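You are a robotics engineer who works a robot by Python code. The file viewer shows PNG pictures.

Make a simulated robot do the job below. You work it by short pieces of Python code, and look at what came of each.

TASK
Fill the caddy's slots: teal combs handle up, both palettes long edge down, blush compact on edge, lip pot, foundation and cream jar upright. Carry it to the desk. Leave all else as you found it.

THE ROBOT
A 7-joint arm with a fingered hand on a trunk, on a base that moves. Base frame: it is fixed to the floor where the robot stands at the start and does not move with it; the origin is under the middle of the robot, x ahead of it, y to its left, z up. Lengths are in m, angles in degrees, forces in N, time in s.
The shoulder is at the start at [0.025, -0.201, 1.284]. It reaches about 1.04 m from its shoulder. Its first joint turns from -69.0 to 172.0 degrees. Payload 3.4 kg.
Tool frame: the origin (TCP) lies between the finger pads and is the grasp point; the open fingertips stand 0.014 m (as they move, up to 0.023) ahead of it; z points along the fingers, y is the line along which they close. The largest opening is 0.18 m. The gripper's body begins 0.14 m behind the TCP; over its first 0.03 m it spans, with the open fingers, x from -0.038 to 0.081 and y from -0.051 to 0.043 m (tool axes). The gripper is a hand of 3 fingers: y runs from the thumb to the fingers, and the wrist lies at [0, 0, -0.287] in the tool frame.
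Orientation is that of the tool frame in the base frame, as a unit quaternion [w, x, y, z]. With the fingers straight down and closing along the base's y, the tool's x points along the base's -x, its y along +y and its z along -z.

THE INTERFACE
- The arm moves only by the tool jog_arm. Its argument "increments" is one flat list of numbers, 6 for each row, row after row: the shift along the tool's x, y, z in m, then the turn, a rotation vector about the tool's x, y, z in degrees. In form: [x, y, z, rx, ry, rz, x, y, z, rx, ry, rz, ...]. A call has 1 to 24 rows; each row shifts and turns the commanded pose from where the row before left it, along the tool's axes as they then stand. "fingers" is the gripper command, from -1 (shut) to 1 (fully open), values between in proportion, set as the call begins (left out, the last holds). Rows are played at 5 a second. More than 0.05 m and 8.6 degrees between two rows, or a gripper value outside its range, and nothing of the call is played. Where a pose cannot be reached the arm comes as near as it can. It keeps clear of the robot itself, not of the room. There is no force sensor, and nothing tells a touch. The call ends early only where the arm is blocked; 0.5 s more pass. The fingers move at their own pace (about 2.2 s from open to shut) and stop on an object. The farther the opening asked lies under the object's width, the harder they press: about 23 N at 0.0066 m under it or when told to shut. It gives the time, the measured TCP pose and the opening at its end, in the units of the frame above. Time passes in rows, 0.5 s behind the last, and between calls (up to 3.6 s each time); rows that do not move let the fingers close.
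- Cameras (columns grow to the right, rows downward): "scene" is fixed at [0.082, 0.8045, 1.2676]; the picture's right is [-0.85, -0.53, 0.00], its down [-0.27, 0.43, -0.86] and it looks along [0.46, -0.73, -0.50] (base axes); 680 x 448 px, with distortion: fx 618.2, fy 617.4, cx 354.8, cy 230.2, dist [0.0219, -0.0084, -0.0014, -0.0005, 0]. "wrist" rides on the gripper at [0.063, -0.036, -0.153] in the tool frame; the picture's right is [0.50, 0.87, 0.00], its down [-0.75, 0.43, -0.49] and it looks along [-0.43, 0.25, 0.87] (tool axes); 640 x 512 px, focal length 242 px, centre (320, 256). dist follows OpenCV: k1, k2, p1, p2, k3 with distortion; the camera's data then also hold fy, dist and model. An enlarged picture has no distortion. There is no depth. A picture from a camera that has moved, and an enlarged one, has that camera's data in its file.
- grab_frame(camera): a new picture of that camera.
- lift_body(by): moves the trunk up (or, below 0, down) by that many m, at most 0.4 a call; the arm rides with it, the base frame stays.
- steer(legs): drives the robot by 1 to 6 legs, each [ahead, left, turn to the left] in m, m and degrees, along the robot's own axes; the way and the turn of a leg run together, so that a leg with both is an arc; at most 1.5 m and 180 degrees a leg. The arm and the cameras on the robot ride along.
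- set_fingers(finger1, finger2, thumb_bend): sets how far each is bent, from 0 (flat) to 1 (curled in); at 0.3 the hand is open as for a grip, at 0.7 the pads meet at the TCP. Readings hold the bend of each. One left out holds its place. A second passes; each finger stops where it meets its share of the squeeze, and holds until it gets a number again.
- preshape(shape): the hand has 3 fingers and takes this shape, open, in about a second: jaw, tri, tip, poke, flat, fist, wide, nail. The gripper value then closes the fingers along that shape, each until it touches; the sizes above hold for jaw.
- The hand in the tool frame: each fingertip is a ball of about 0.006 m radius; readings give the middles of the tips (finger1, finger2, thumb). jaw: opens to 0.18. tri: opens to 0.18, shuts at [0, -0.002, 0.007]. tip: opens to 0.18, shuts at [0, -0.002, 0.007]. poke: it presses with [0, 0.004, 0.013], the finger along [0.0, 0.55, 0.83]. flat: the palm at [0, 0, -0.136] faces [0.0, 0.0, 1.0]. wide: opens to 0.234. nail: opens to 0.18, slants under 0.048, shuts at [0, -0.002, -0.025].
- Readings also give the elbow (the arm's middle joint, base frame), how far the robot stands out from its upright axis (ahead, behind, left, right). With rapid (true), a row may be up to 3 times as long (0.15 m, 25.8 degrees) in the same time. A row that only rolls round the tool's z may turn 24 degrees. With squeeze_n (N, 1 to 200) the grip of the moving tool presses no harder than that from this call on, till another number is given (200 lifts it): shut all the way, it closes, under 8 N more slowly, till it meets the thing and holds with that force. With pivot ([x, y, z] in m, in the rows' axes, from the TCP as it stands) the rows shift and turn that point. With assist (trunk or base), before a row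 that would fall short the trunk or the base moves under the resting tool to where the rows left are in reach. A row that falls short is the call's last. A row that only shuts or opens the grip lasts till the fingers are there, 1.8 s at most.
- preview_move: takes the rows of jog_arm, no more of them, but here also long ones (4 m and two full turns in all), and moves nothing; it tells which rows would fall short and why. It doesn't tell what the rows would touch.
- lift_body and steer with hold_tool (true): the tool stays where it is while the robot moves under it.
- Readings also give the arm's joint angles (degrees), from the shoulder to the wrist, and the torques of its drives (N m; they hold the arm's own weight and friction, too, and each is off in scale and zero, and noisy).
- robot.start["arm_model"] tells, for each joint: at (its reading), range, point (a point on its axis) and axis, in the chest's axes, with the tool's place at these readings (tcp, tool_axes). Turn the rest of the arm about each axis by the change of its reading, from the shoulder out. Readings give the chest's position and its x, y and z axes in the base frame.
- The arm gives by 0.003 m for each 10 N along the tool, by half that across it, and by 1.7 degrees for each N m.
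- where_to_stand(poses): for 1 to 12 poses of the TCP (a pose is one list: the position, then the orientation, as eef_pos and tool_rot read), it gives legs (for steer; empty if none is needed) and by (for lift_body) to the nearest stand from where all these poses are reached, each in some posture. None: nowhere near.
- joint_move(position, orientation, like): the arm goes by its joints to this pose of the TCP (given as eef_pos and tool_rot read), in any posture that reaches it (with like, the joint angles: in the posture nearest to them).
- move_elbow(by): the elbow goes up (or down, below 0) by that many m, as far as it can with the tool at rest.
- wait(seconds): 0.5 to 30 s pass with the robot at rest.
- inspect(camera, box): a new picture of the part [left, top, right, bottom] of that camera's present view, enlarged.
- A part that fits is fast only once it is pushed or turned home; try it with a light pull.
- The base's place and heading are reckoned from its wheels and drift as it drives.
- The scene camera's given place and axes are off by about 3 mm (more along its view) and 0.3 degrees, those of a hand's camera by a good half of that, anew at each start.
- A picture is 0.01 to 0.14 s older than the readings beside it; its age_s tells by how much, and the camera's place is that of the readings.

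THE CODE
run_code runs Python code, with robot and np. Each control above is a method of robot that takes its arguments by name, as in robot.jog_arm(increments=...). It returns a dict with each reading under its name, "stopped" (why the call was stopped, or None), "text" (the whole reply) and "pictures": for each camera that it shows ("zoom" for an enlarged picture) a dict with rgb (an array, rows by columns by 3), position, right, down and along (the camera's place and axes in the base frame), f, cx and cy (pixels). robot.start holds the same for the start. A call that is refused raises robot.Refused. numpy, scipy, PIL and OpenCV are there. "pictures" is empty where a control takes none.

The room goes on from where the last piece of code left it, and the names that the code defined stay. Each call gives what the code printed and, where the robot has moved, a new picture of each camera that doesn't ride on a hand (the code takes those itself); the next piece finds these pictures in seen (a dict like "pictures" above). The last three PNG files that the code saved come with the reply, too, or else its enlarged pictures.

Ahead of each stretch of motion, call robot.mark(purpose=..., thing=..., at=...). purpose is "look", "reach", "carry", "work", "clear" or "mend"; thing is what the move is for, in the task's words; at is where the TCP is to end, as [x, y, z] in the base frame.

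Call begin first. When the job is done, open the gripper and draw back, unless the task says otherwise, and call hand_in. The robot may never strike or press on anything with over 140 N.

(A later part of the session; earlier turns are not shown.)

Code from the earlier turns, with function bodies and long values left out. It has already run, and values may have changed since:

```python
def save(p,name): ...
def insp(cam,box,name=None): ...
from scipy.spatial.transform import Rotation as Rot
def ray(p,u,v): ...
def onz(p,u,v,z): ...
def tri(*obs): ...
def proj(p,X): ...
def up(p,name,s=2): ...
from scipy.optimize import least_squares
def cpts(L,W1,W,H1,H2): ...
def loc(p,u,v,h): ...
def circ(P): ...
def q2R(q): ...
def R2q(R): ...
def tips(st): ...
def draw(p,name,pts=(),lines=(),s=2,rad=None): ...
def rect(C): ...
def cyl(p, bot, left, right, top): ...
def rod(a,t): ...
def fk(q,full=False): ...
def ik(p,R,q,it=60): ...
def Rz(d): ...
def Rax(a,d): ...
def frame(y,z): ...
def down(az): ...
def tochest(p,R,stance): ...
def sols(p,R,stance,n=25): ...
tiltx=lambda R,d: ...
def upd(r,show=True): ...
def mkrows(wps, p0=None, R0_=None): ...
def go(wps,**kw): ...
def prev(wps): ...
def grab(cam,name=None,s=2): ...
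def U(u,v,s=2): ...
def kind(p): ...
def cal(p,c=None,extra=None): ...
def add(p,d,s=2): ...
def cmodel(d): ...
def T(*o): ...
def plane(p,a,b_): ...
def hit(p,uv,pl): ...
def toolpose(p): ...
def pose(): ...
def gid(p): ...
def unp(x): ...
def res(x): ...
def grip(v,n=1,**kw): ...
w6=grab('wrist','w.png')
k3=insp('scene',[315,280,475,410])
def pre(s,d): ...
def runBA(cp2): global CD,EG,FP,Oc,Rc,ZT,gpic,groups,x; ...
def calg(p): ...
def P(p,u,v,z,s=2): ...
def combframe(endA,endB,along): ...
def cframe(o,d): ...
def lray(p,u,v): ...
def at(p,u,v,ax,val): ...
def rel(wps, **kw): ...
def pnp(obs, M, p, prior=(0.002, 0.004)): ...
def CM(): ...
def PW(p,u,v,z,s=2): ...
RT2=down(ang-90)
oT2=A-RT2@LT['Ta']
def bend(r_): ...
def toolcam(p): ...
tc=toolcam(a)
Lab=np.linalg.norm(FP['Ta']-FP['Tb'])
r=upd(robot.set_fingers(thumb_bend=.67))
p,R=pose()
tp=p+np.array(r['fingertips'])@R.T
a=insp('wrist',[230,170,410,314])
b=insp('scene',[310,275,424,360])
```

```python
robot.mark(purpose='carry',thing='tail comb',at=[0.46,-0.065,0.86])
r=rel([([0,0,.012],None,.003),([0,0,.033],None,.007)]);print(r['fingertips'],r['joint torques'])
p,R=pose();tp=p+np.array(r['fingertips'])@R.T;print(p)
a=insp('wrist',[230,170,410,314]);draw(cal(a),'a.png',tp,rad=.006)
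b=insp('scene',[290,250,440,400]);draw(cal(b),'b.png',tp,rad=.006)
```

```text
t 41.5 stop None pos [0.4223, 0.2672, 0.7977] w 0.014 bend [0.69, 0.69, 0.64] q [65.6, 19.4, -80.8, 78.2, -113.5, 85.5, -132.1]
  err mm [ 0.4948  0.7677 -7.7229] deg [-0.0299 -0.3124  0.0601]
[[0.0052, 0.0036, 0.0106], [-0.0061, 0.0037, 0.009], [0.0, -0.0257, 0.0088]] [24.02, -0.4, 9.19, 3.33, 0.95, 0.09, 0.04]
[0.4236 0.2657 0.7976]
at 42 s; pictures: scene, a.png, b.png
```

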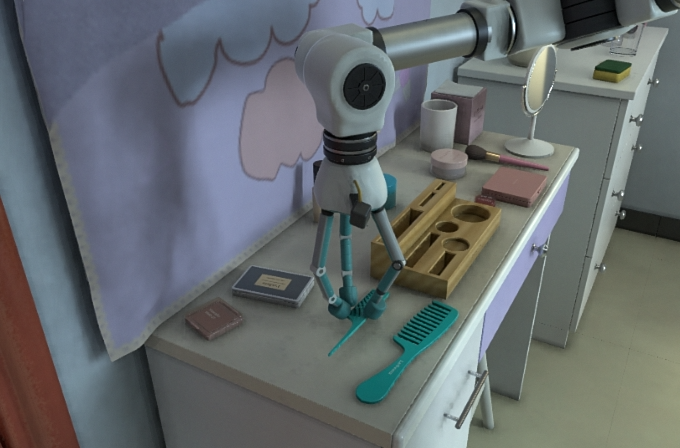

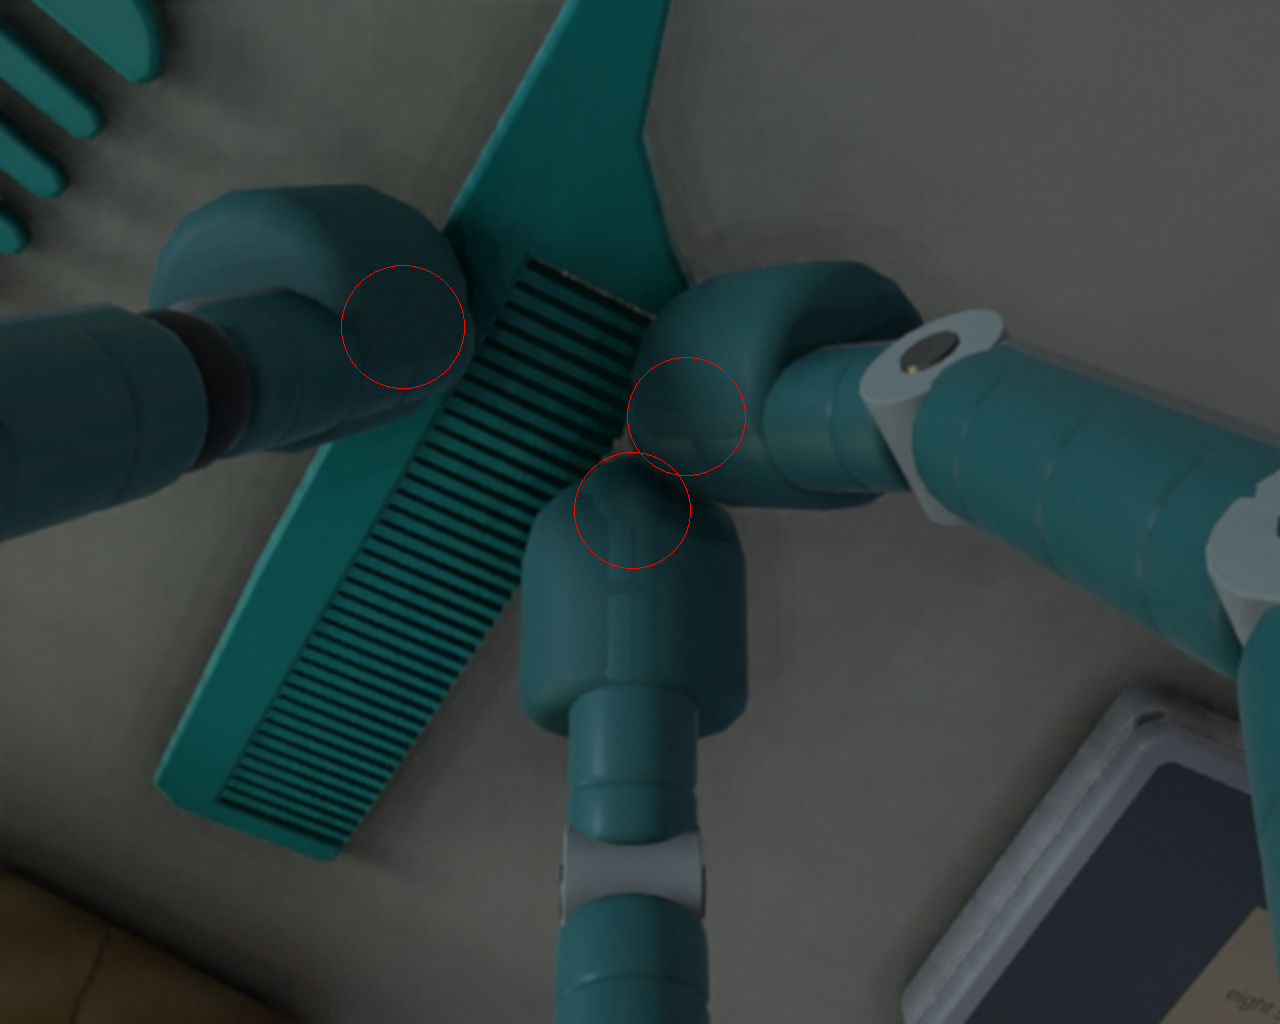

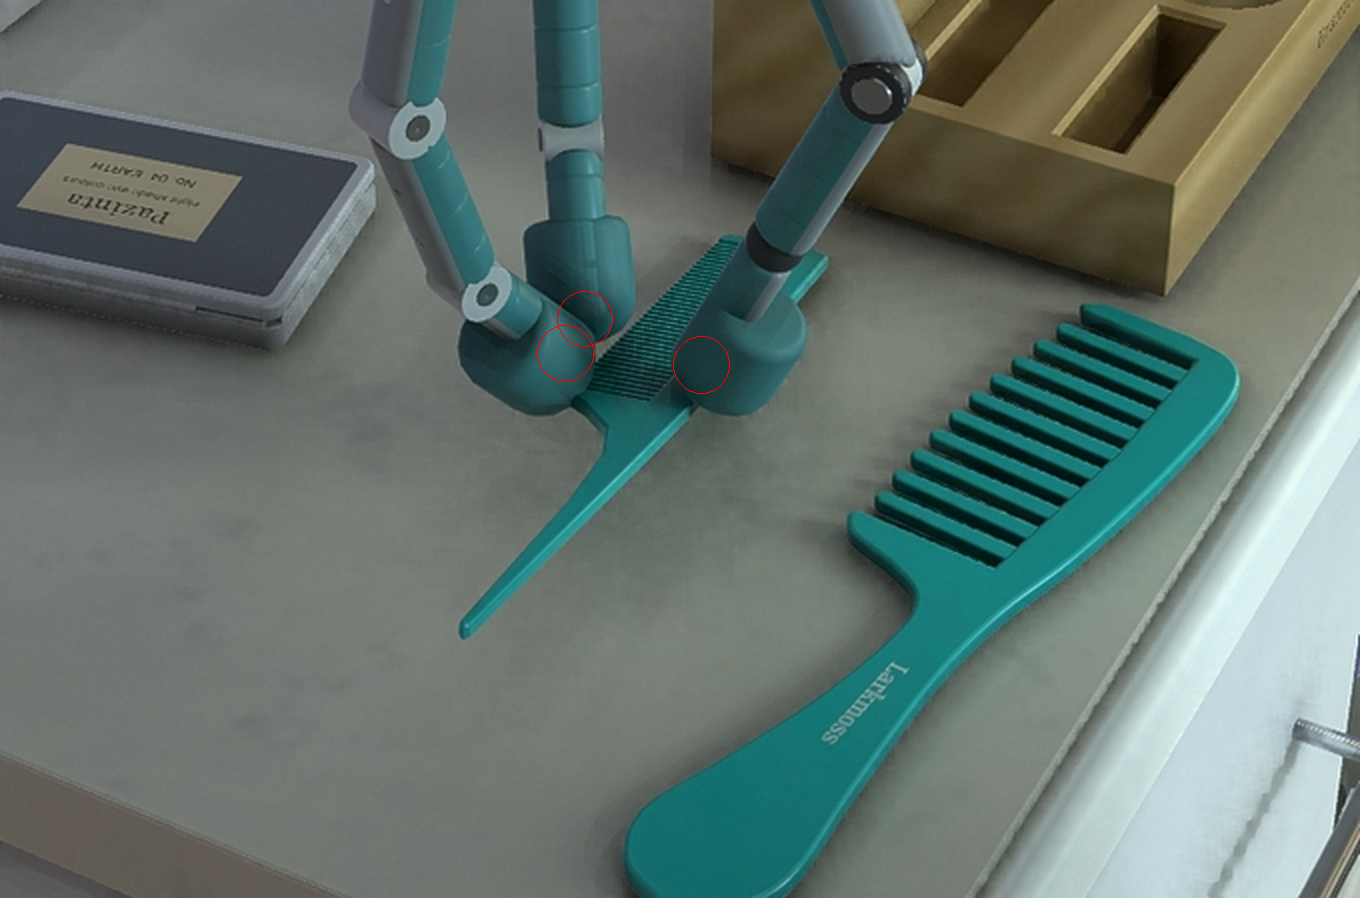

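```python
TM=dict(Ta=(.0981,.0091,0),Tb=(-.0003,.0082,0),neck=(.1157,.0125,0),tip=(.2105,.0050,0),hs=(0,0,0),hs2=(-.004,.005,0),ht=(-.003,.0256,0),sh=(.101,.0268,0))
def fitobj(obs,M,o0,R0_,extra=None,show=True):
    def res(x):
        R=Rot.from_rotvec(x[3:]).as_matrix()@R0_
        r=[]
        for p,k,u,v in obs:
            c=cal(p,None,extra if (extra is not None and kind(p)=='w') else None);X=x[:3]+R@np.array(M[k])
            r.append((proj(c,X)[0]-U(u,v))/p['f']*((X-c['position'])@c['along'])*1e3)
        return np.ravel(r)
    f=least_squares(res,np.r_[o0,0,0,0],x_scale=.01)
    if show: print('fit res mm',f.fun.round(1))
    return f.x[:3],Rot.from_rotvec(f.x[3:]).as_matrix()@R0_
o,Ro=fitobj([(a,'Ta',530,255),(a,'Tb',216,803),(a,'neck',641,135),(a,'hs',154,778),(a,'ht',331,860),(b,'Ta',649,401),(b,'tip',463,626),(b,'ht',727,236),(b,'hs',828,257)],TM,oT2+[0,0,.02],RT2)
print({k:o+Ro@np.array(v) for k,v in TM.items()});print('in tool',R.T@(o+Ro@np.array([.088,.013,0])-p),Rot.from_matrix(R.T@Ro).as_euler('xyz',degrees=True))
```

```text
fit res mm [-0.3  0.3 -0.5  0.1 -0.1 -0.3  0.   0.3 -0.8 -0.1 -0.3  0.1 -0.  -0.1 -0.4  0.1 -0.9  0.3]
{'Ta': array([0.404 , 0.2731, 0.7842]), 'Tb': array([0.4222, 0.1796, 0.7597]), 'neck': array([0.4039, 0.2906, 0.7885]), 'tip': array([0.3783, 0.3789, 0.8125]), 'hs': array([0.4141, 0.1782, 0.7601]), 'hs2': array([0.4197, 0.1754, 0.7589]), 'ht': array([0.4397, 0.1807, 0.7582]), 'sh': array([0.4207, 0.2796, 0.7842])}
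in tool [ 0.0011 -0.0137  0.0161] [ 2.422  14.3175 -1.5538]
at 42 s; pictures: none, as the robot has not moved
```

```python
ZT=0.755
E=np.array([P(w6,u,v,ZT) for u,v in [(775,0),(925,180),(1135,435)]]);print(E,[P(b_,u,v,ZT) for b_,u,v in [(k3,0,795),(k3,250,895)]])
ed=E[2]-E[0];ed/=np.linalg.norm(ed);en=np.array([-ed[1],ed[0],0]);print(en)
pin=o+Ro@np.array([.088,.013,0])
ax=Ro[:,0].copy();ax[2]=0;ax/=np.linalg.norm(ax)
Ex=E[0]+ed*((.415-E[0][0])/ed[0]);newpin=Ex-ax*.018;dlt=newpin-pin;dlt[2]=0;print(Ex,dlt)
robot.mark(purpose='mend',thing='tail comb',at=(p+dlt+[0,0,-.022]).tolist())
r=rel([(dlt*.85+[0,0,-.012],None,.02),(dlt+[0,0,-.0225],None,.008)]);print(r['fingertips'],r['joint torques'])
p,R=pose();tp=p+np.array(r['fingertips'])@R.T;print(p)
a=insp('wrist',[200,100,460,330]);draw(cal(a),'a.png',tp,rad=.006)
b=insp('scene',[210,320,390,448]);draw(cal(b),'b.png',tp,rad=.006)
```

```text
[[0.3442 0.3979 0.755 ]
 [0.437  0.4037 0.755 ]
 [0.6281 0.4148 0.755 ]] [array([0.4083, 0.4019, 0.755 ]), array([0.3611, 0.398 , 0.755 ])]
[-0.0593  0.9982  0.    ]
[0.415  0.4021 0.755 ] [0.0088 0.1201 0.    ]
t 43.8 stop None pos [0.4327, 0.3855, 0.7766] w 0.0139 bend [0.69, 0.69, 0.64] q [65.6, 1.7, -82.3, 59.8, -115.4, 82.7, -131.9]
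  err mm [-1.4931 -1.7972  0.2856] deg [ 0.0551 -0.2953 -0.0553]
[[0.0052, 0.0036, 0.0106], [-0.0061, 0.0037, 0.009], [-0.0003, -0.0248, 0.0092]] [23.3, -3.6, 7.52, 3.9, 0.81, -0.08, 0.08]
[0.4309 0.384  0.7754]
at 44 s; pictures: scene, a.png, b.png
```

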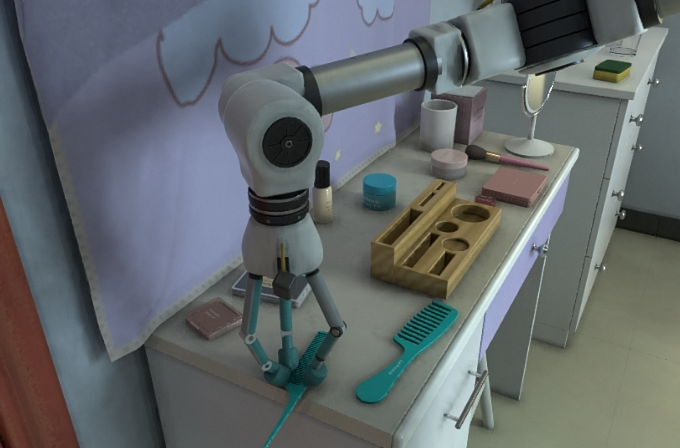

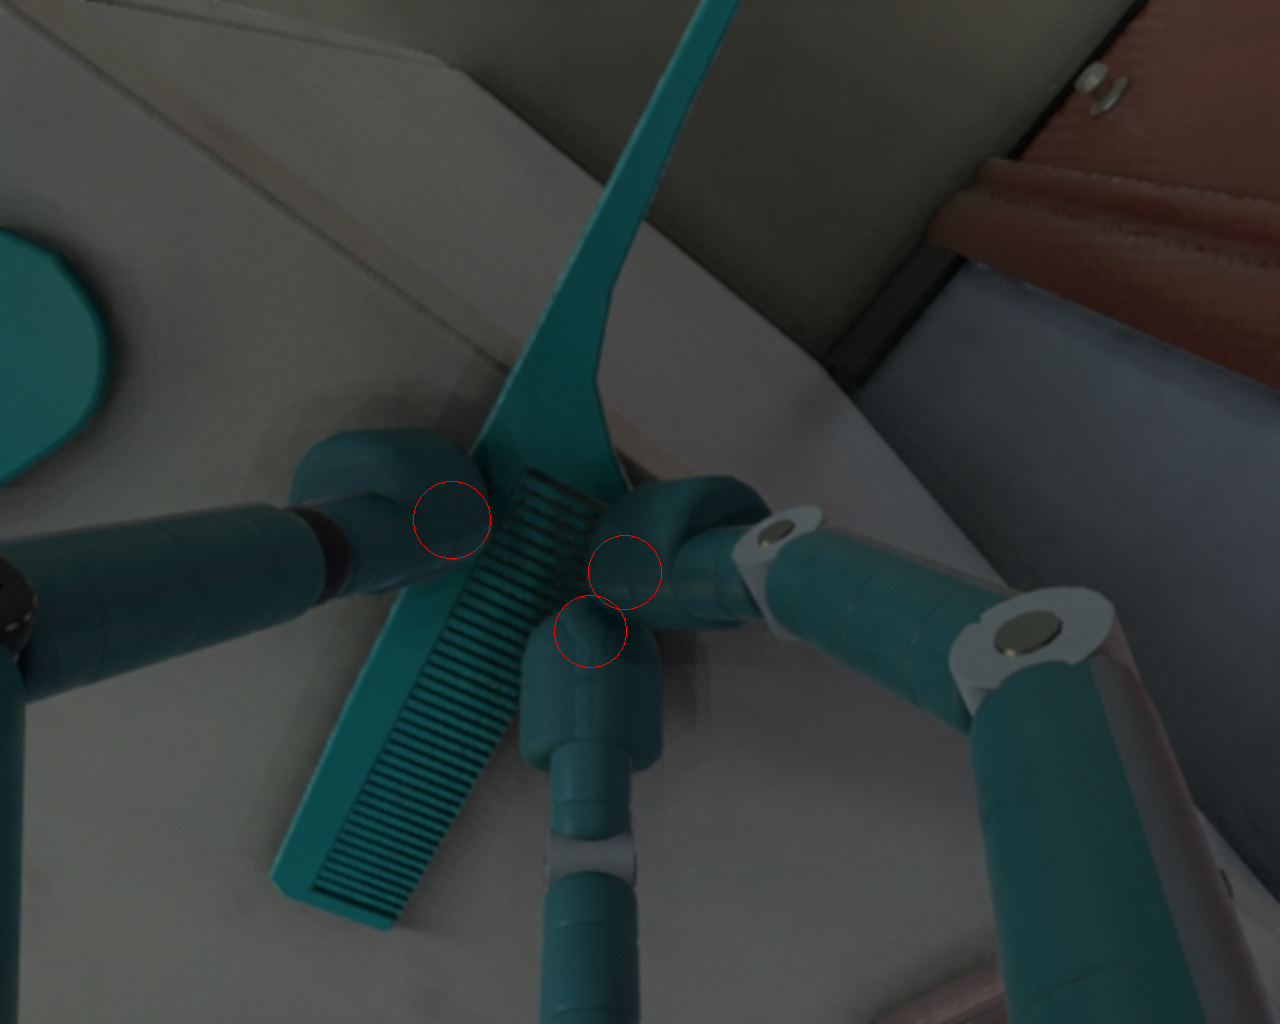

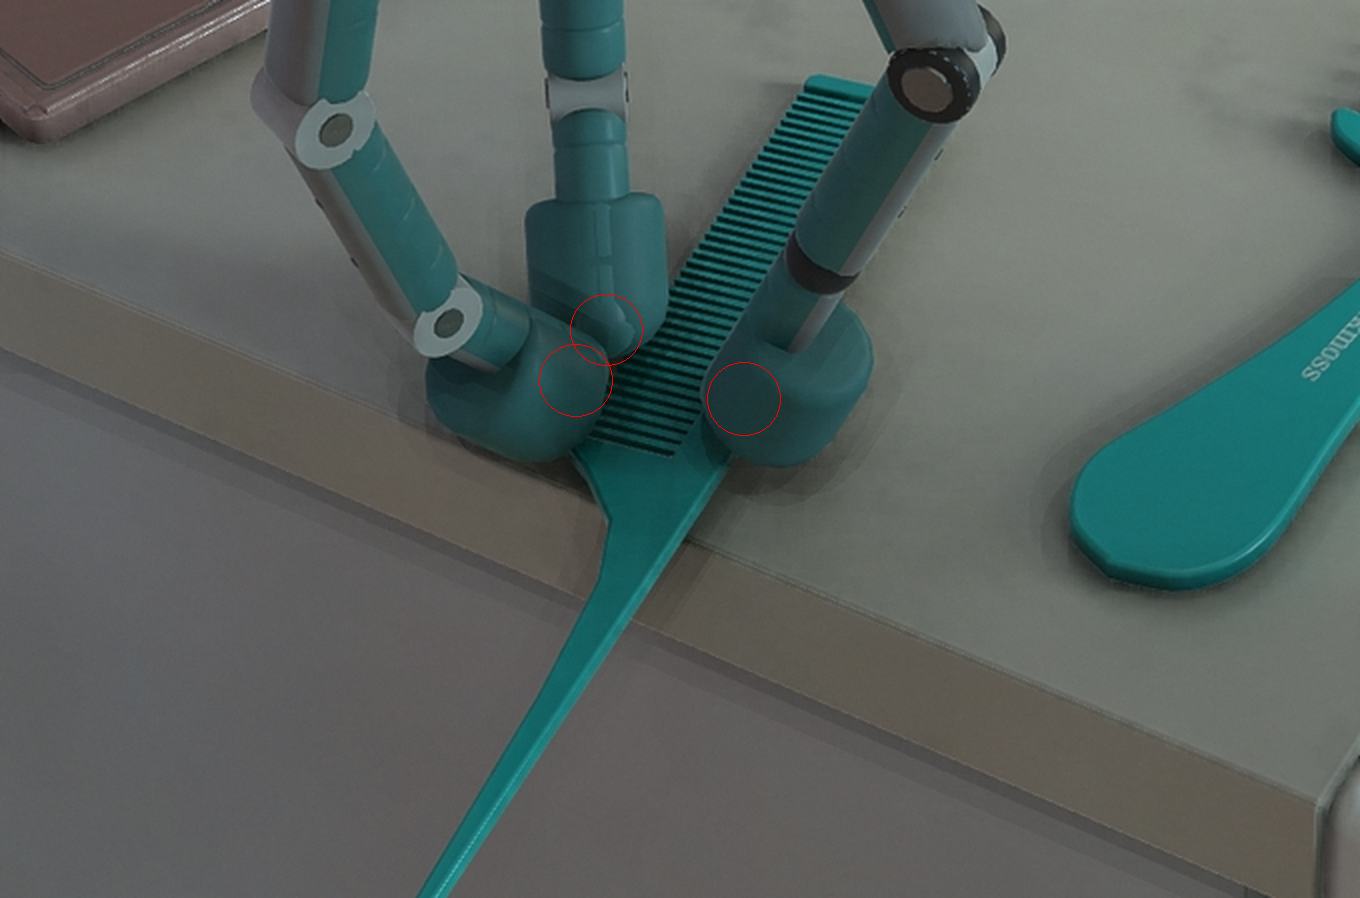

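```python
o,Ro=fitobj([(a,'Ta',529,465),(a,'Tb',312,890),(a,'neck',595,381),(a,'hs',270,876),(a,'ht',390,929),(b,'Ta',674,458),(b,'neck',609,521),(b,'ht',813,76)],TM,o+dlt,RT2)
print({k:o+Ro@np.array(v) for k,v in TM.items()});print('in tool',R.T@(o+Ro@np.array([.088,.013,0])-p),Rot.from_matrix(R.T@Ro).as_euler('xyz',degrees=True))
print('edge at s',((E[0]-o)@en-.008*(Ro[:,1]@en))/(Ro[:,0]@en))
r=upd(robot.set_fingers(thumb_bend=.56));print(r['fingertips'])
p,R=pose();tp=p+np.array(r['fingertips'])@R.T
a=insp('wrist',[200,100,460,330]);draw(cal(a),'a.png',tp,rad=.006)
b=insp('scene',[210,320,390,448]);draw(cal(b),'b.png',tp,rad=.006)
```

```text
fit res mm [-0.2  0.4 -0.   0.2  0.4 -0.5  0.5 -0.1 -0.3  0.1 -0.  -0.4  0.2  0.3  0.3  0.1]
{'Ta': array([0.4114, 0.3922, 0.7612]), 'Tb': array([0.4326, 0.2962, 0.7588]), 'neck': array([0.4108, 0.4102, 0.7616]), 'tip': array([0.3822, 0.5008, 0.764 ]), 'hs': array([0.4245, 0.2946, 0.759 ]), 'hs2': array([0.4303, 0.2918, 0.7588]), 'ht': array([0.4501, 0.2974, 0.7585]), 'sh': array([0.428, 0.399, 0.761])}
in tool [ 0.0016 -0.0134  0.0145] [ 1.0053  1.24   -2.9778]
edge at s 0.10807433526288732
t 44.9 stop None pos [0.4323, 0.3857, 0.7766] w 0.027 bend [0.69, 0.69, 0.56] q [65.6, 1.8, -82.3, 59.9, -115.4, 82.7, -131.8]
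[[0.0052, 0.0036, 0.0106], [-0.0061, 0.0037, 0.009], [-0.0005, -0.0381, 0.008]]
at 45 s; pictures: scene, a.png, b.png
```

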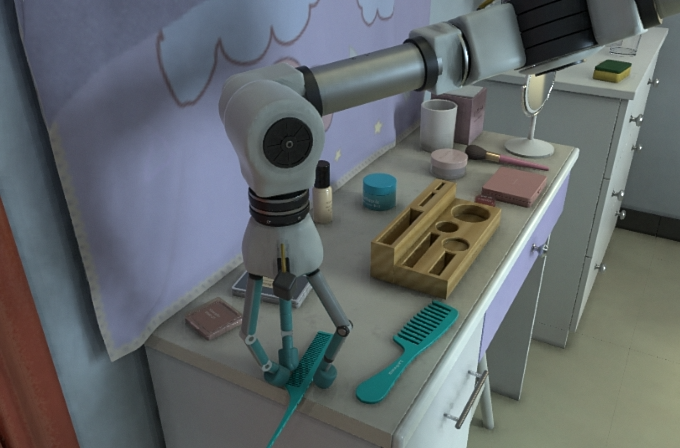

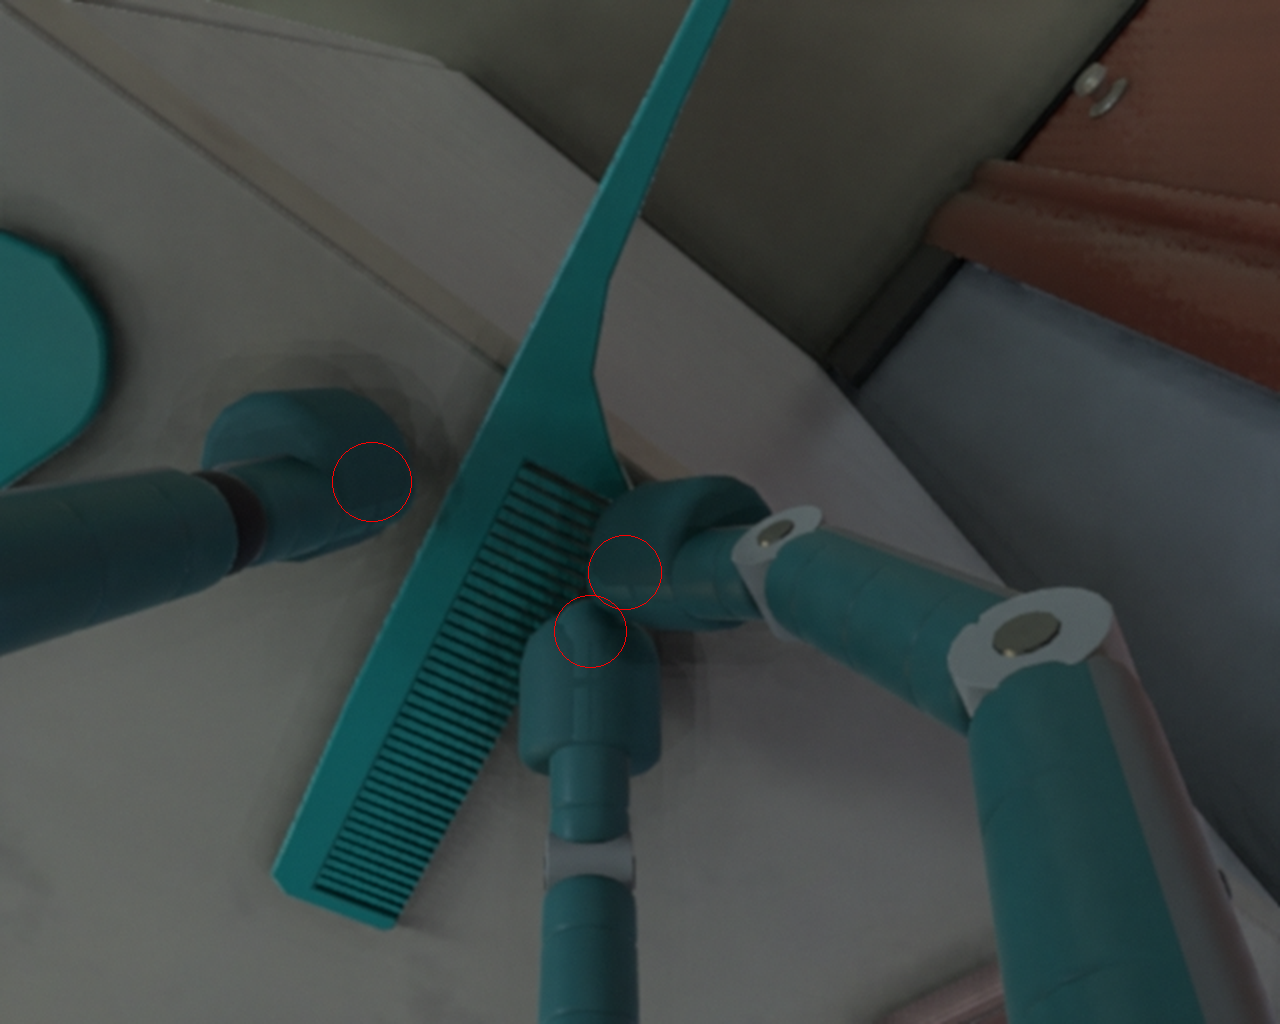

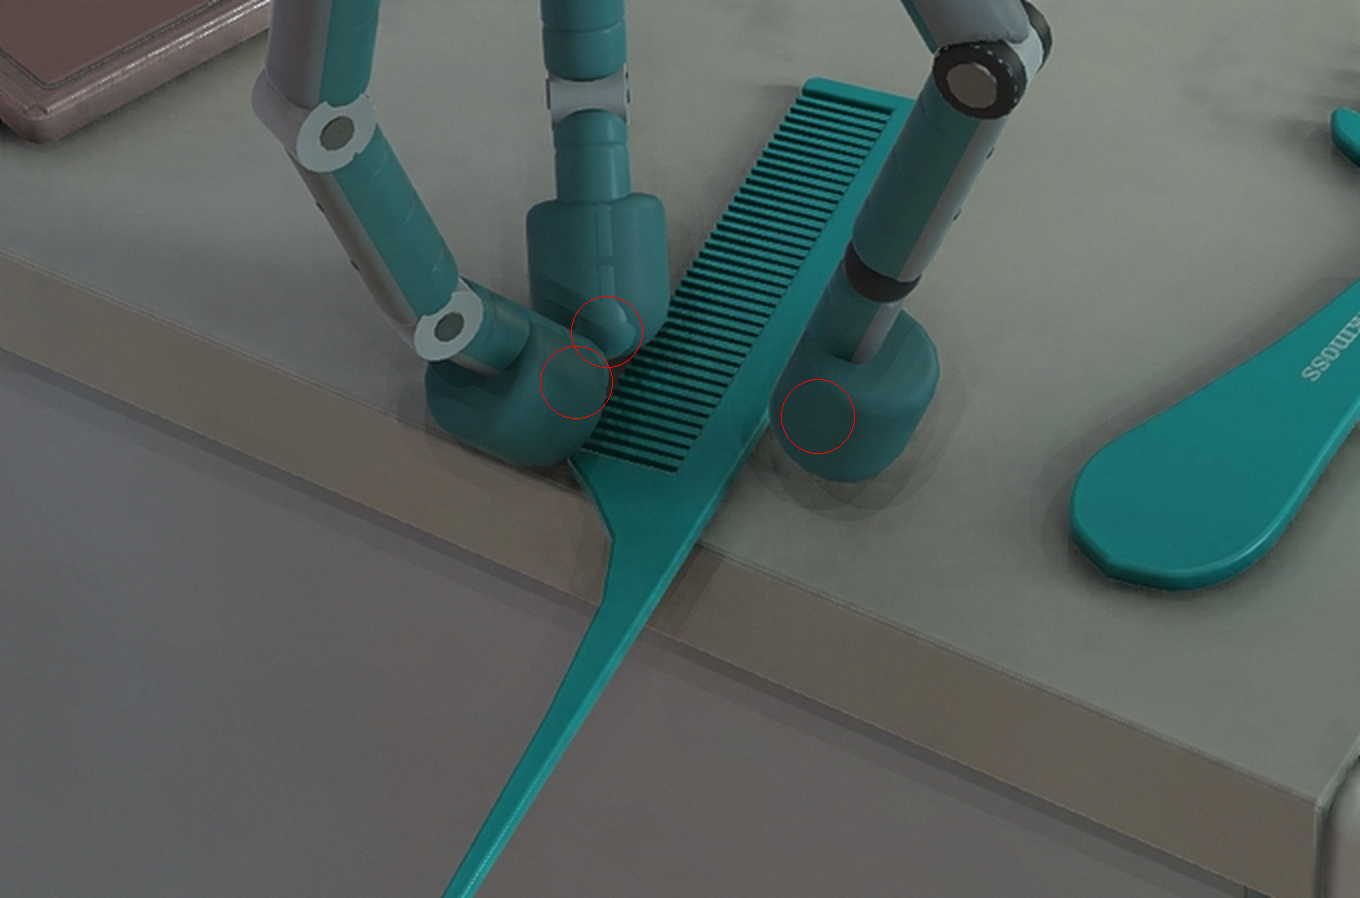

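```python
o,Ro=fitobj([(a,'Ta',526,459),(a,'Tb',312,889),(a,'neck',593,373),(a,'hs',271,874),(a,'ht',390,929),(b,'Ta',677,474),(b,'neck',611,538),(b,'ht',812,79),(b,'Tb',896,110)],TM,o,RT2)
print({k:o+Ro@np.array(v) for k,v in TM.items()});print('in tool',R.T@(o+Ro@np.array([.088,.013,0])-p),Rot.from_matrix(R.T@Ro).as_euler('xyz',degrees=True))
az=np.degrees(np.arctan2(Ro[1,0],Ro[0,0]));Rq=down(az-90-2);oq=o.copy();oq[2]=.7585;Rf=down(az-90)
c=lambda s,l,z: oq+Rf@np.array([s,l,z])
g=c(.140,.0126,.00175-.0082)
r=go([(p+Rf[:,1]*.002+[0,0,.003],R,.004),(c(.135,.028,-.019),Rq,.02),(c(.140,.014,-.015),Rq,.01),(g,Rq,.005)]);print(r['fingertips'],r['joint torques'])
p,R=pose();tp=p+np.array(r['fingertips'])@R.T;print((tp-oq)@Rf)
a=insp('wrist',[200,160,420,400]);draw(cal(a),'a.png',tp,rad=.006)
b=insp('scene',[210,340,370,448]);draw(cal(b),'b.png',tp,rad=.006)
```

```text
fit res mm [ 0.1  0.2  0.2  0.   0.4 -0.4  0.6 -0.1 -0.1 -0.  -0.  -0.5  0.4  0.3  0.4  0.   0.2 -0.3]
{'Ta': array([0.4107, 0.3926, 0.7585]), 'Tb': array([0.4323, 0.2966, 0.7583]), 'neck': array([0.4099, 0.4105, 0.7585]), 'tip': array([0.381 , 0.5011, 0.7586]), 'hs': array([0.4242, 0.295 , 0.7583]), 'hs2': array([0.43  , 0.2922, 0.7583]), 'ht': array([0.4498, 0.2979, 0.7584]), 'sh': array([0.4272, 0.3995, 0.7586])}
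in tool [ 0.0018 -0.0137  0.0168] [-0.1602 -0.096  -3.2253]
t 47.1 stop None pos [0.406, 0.4376, 0.7655] w 0.0271 bend [0.69, 0.69, 0.56] q [64.2, -5.1, -82.6, 55.5, -117.4, 83.0, -130.3]
  err mm [1.881  1.4411 1.0816] deg [-0.2098  0.3262 -0.1157]
[[0.0052, 0.0036, 0.0106], [-0.0061, 0.0037, 0.009], [-0.0005, -0.0381, 0.008]] [23.21, -5.36, 7.15, 3.33, 0.95, -0.03, 0.02]
[[ 0.146   0.0185  0.0031]
 [ 0.1347  0.0182  0.0015]
 [ 0.1419 -0.0234  0.0002]]
at 47 s; pictures: scene, a.png, b.png
```

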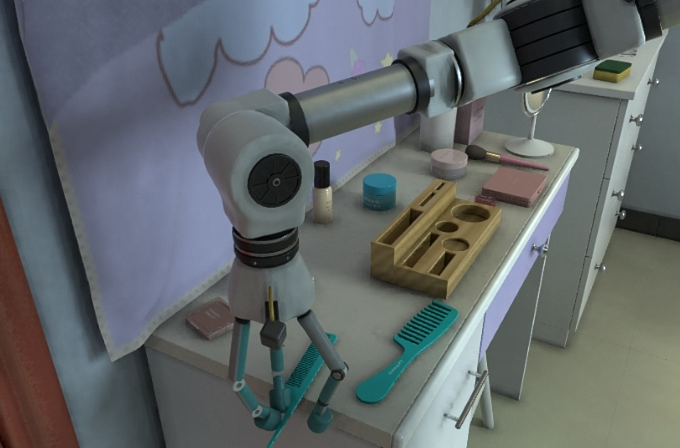

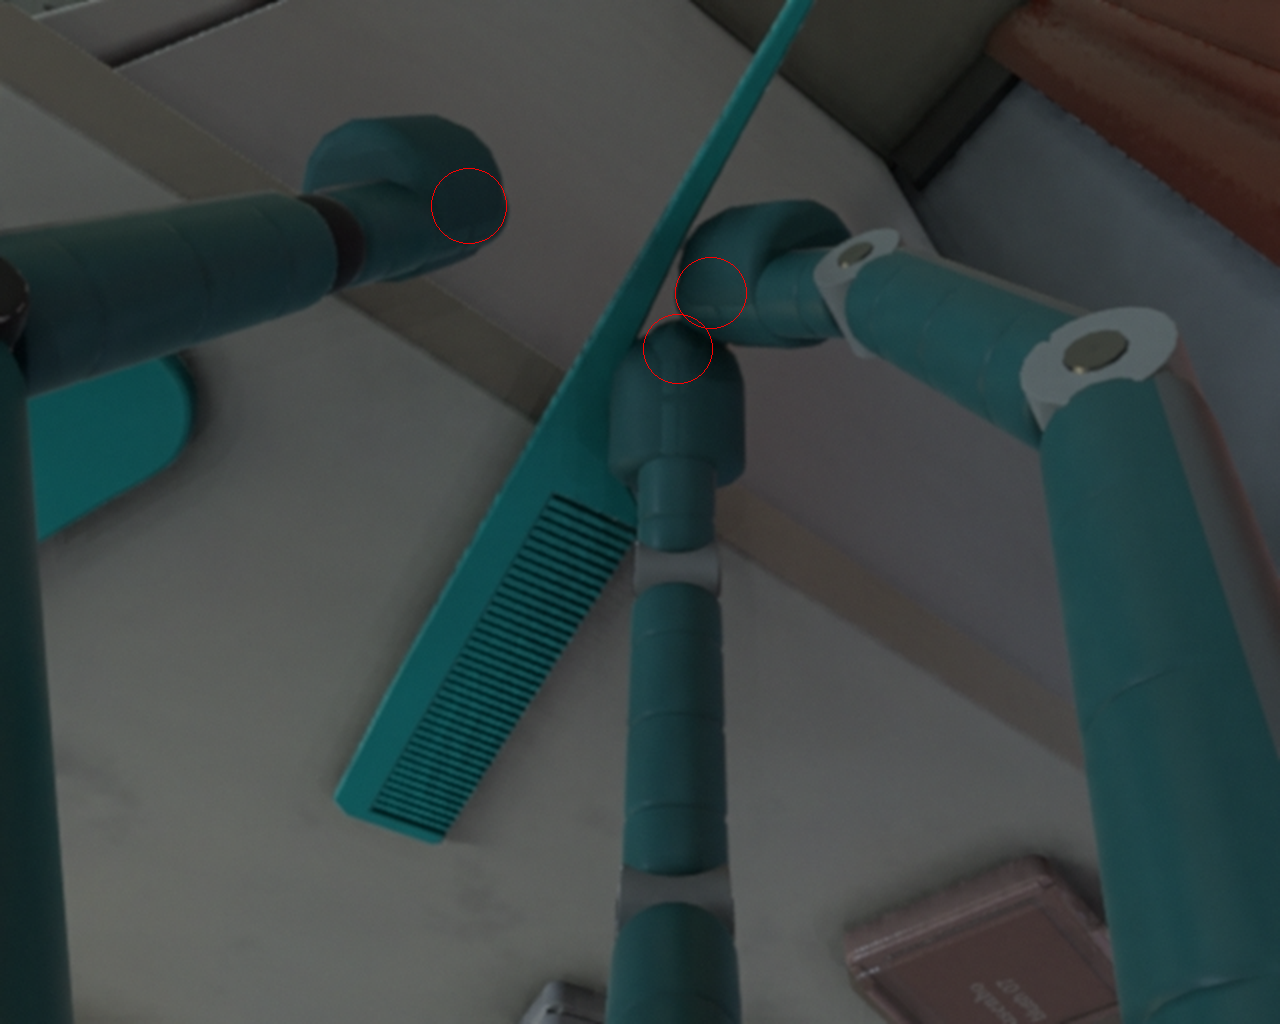

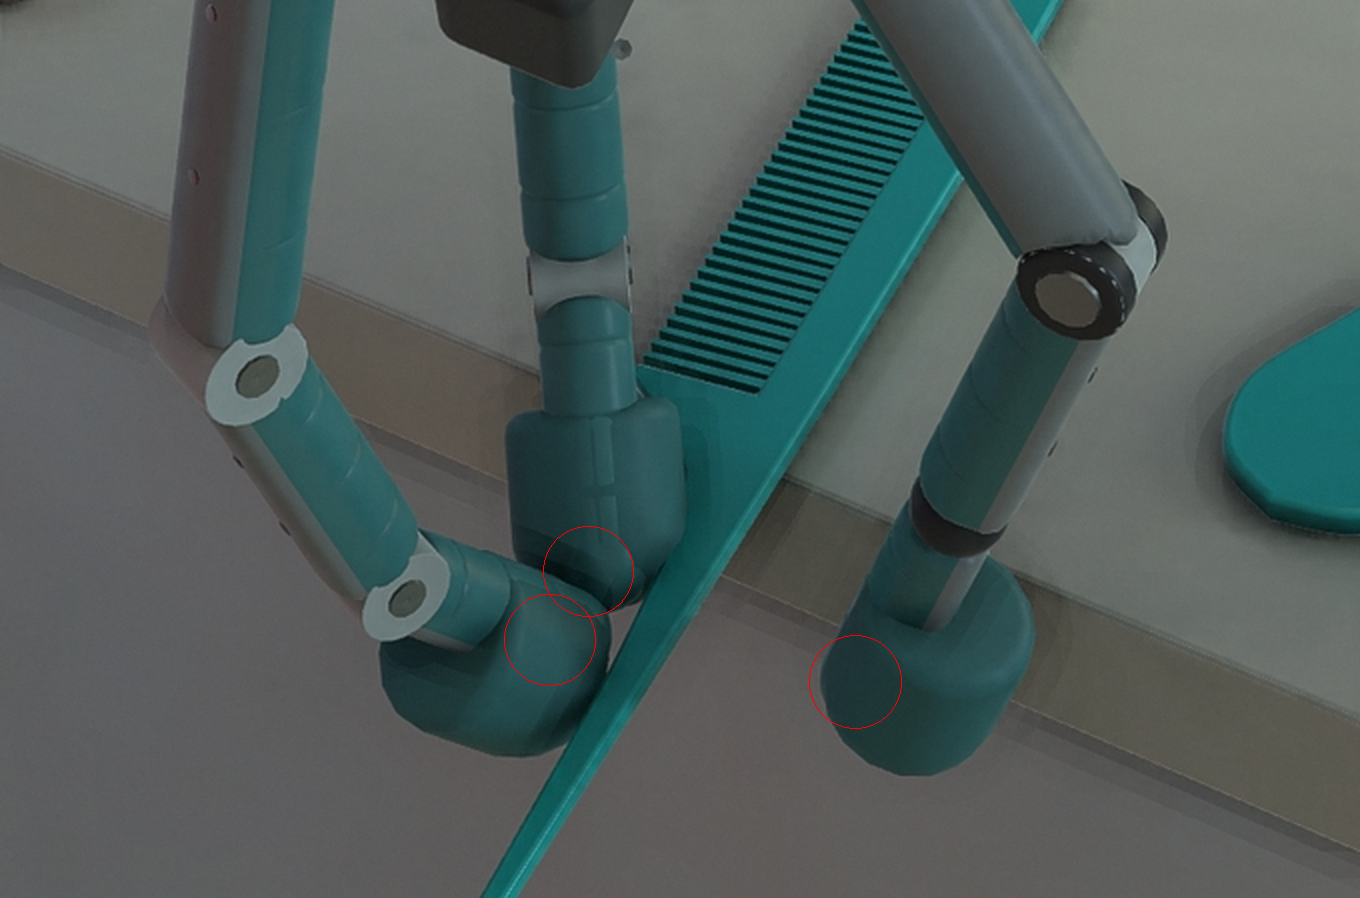

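```python
def fitpos(obs,M,o0,Ro):
    def res(x):
        r=[]
        for p_,k,u,v in obs:
            c_=cal(p_);X=x+Ro@np.array(M[k]);r.append((proj(c_,X)[0]-U(u,v))/p_['f']*((X-c_['position'])@c_['along'])*1e3)
        return np.ravel(r)
    f=least_squares(res,o0,x_scale=.01);print('res',f.fun.round(1));return f.x
o1=fitpos([(a,'Ta',551,492),(a,'Tb',370,811),(a,'hs',333,796),(a,'ht',440,842)],TM,oq,Rf)
print(o1-oq,'neck top in tool',R.T@(o1+Rf@[.14,.0083,0]-p))
# height from the scene picture: pins of the fingers against the same pins in the wrist picture
for n,(ua,va),(ub,vb) in [('f1 knuckle',(1095,350),(257,377)),('f1 distal',(855,254),(407,598))]:
    X,e=T((a,ua,va,2),(b,ub,vb,2));print(n,R.T@(X-p),e)
print(T((a,551,492,2),(b,759,396,2)))
```

```text
res [ 0.5  0.1 -0.2 -0.2  0.4  0.3 -0.7 -0.1]
[0.0023 0.001  0.0002] neck top in tool [-0.0007 -0.0039  0.0073]
f1 knuckle [ 0.0454  0.0162 -0.0685] 0.0010688767693059094
f1 distal [ 0.0298  0.0097 -0.0189] 0.0011297758100253636
(array([0.4143, 0.389 , 0.7525]), np.float64(0.0005166573257412395))
at 47 s; pictures: none, as the robot has not moved
```

```python
r=upd(robot.set_fingers(thumb_bend=.7));print(r['fingertips'])
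a=insp('wrist',[200,160,420,400]);up(a,'a.png')
b=insp('scene',[210,340,370,448]);up(b,'b.png')
```

```text
t 48.6 stop None pos [0.4061, 0.4376, 0.7656] w 0.0034 bend [0.69, 0.69, 0.68] q [64.2, -5.1, -82.6, 55.4, -117.4, 83.0, -130.3]
[[0.0047, 0.0035, 0.0111], [-0.0061, 0.0054, 0.0087], [-0.0005, -0.0124, 0.0077]]
at 49 s; pictures: scene, a.png, b.png
```

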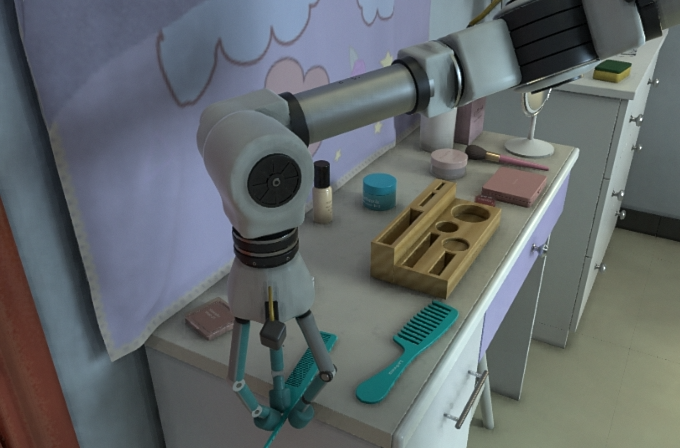

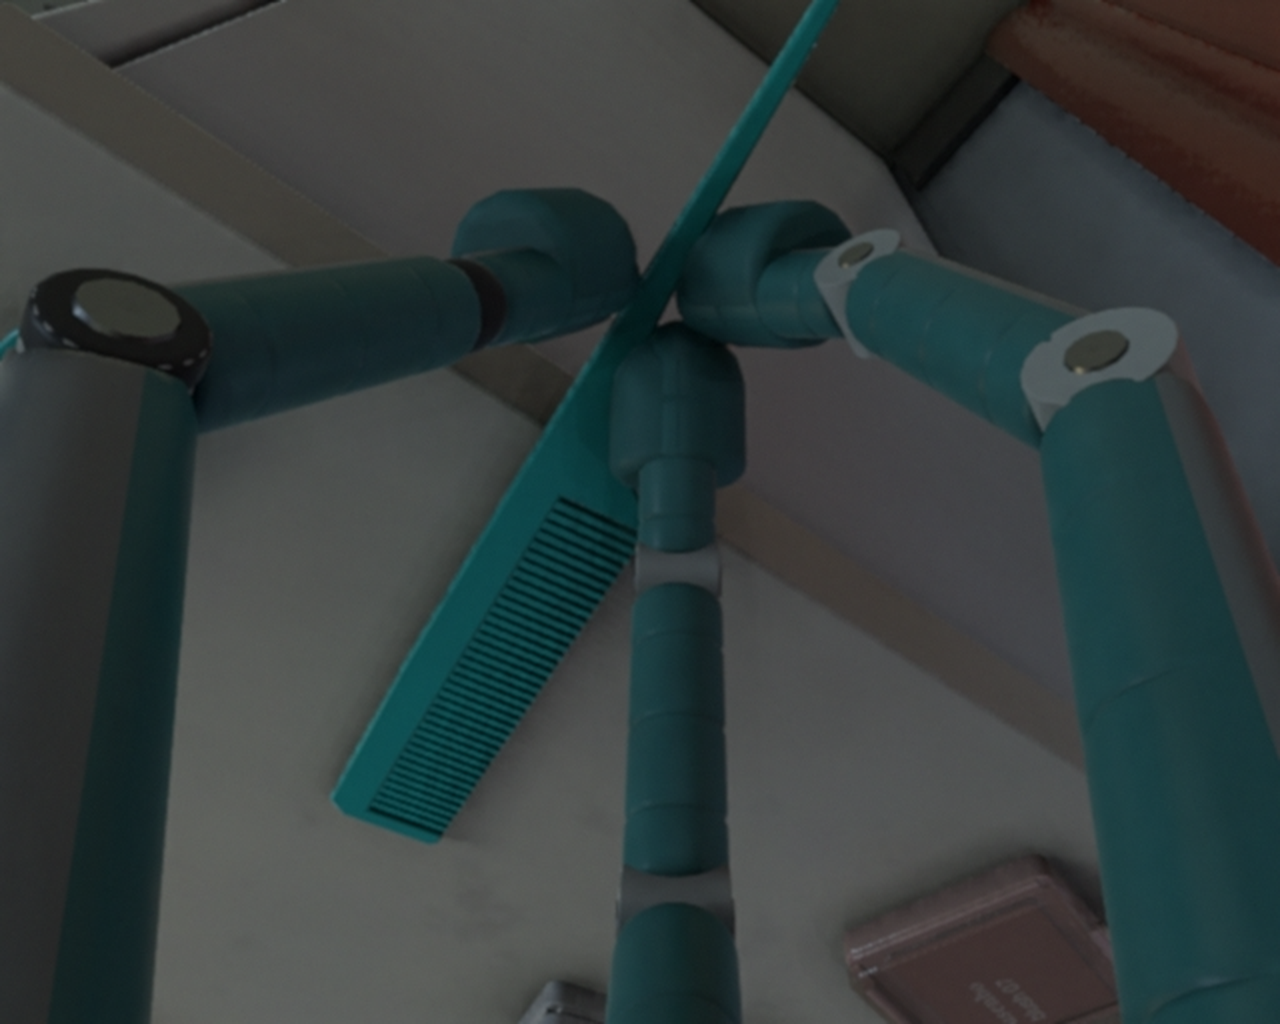

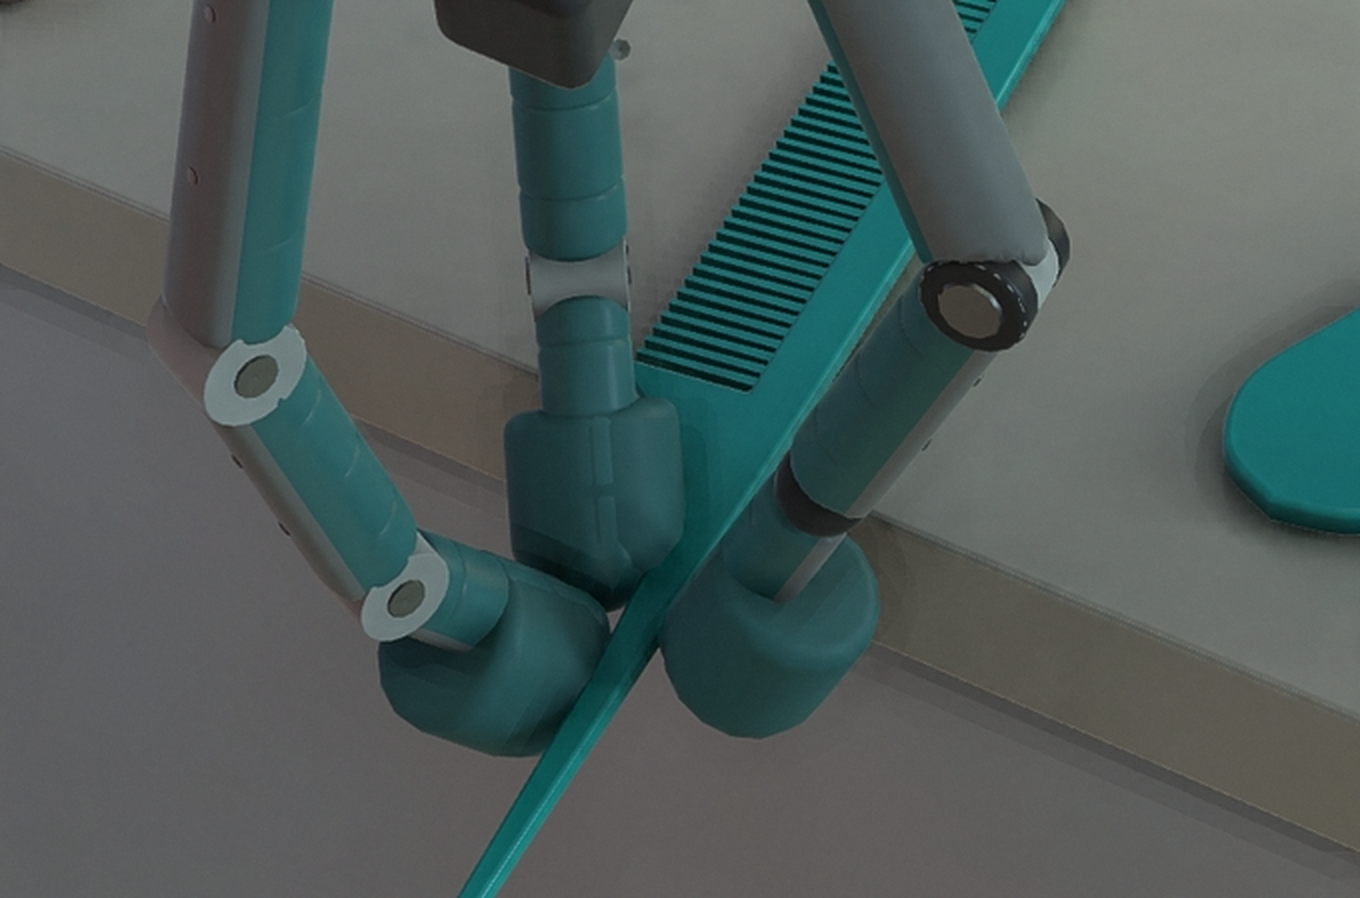

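```python
robot.mark(purpose='carry',thing='tail comb',at=[0.45,-0.065,0.90])
r=rel([([0,0,.003],None,.0015),(np.array([0,0,.012]),None,.005),(np.array([0,0,.022])-Rf[:,0]*.04,None,.012)]);print(r['fingertips'])
p,R=pose()
a=insp('wrist',[200,160,420,400]);up(a,'a.png')
b=insp('scene',[220,290,400,440]);up(b,'b.png')
```

```text
t 50.9 stop None pos [0.416, 0.3971, 0.7891] w 0.0017 bend [0.68, 0.68, 0.7] q [66.1, 1.1, -82.2, 62.5, -115.3, 85.0, -130.1]
  err mm [ 1.356  -2.205   1.2261] deg [ 0.0023  0.0879 -0.0623]
[[0.0055, 0.0079, 0.0108], [-0.0075, 0.0083, 0.0095], [-0.0004, -0.0071, 0.0081]]
at 51 s; pictures: scene, a.png, b.png
```

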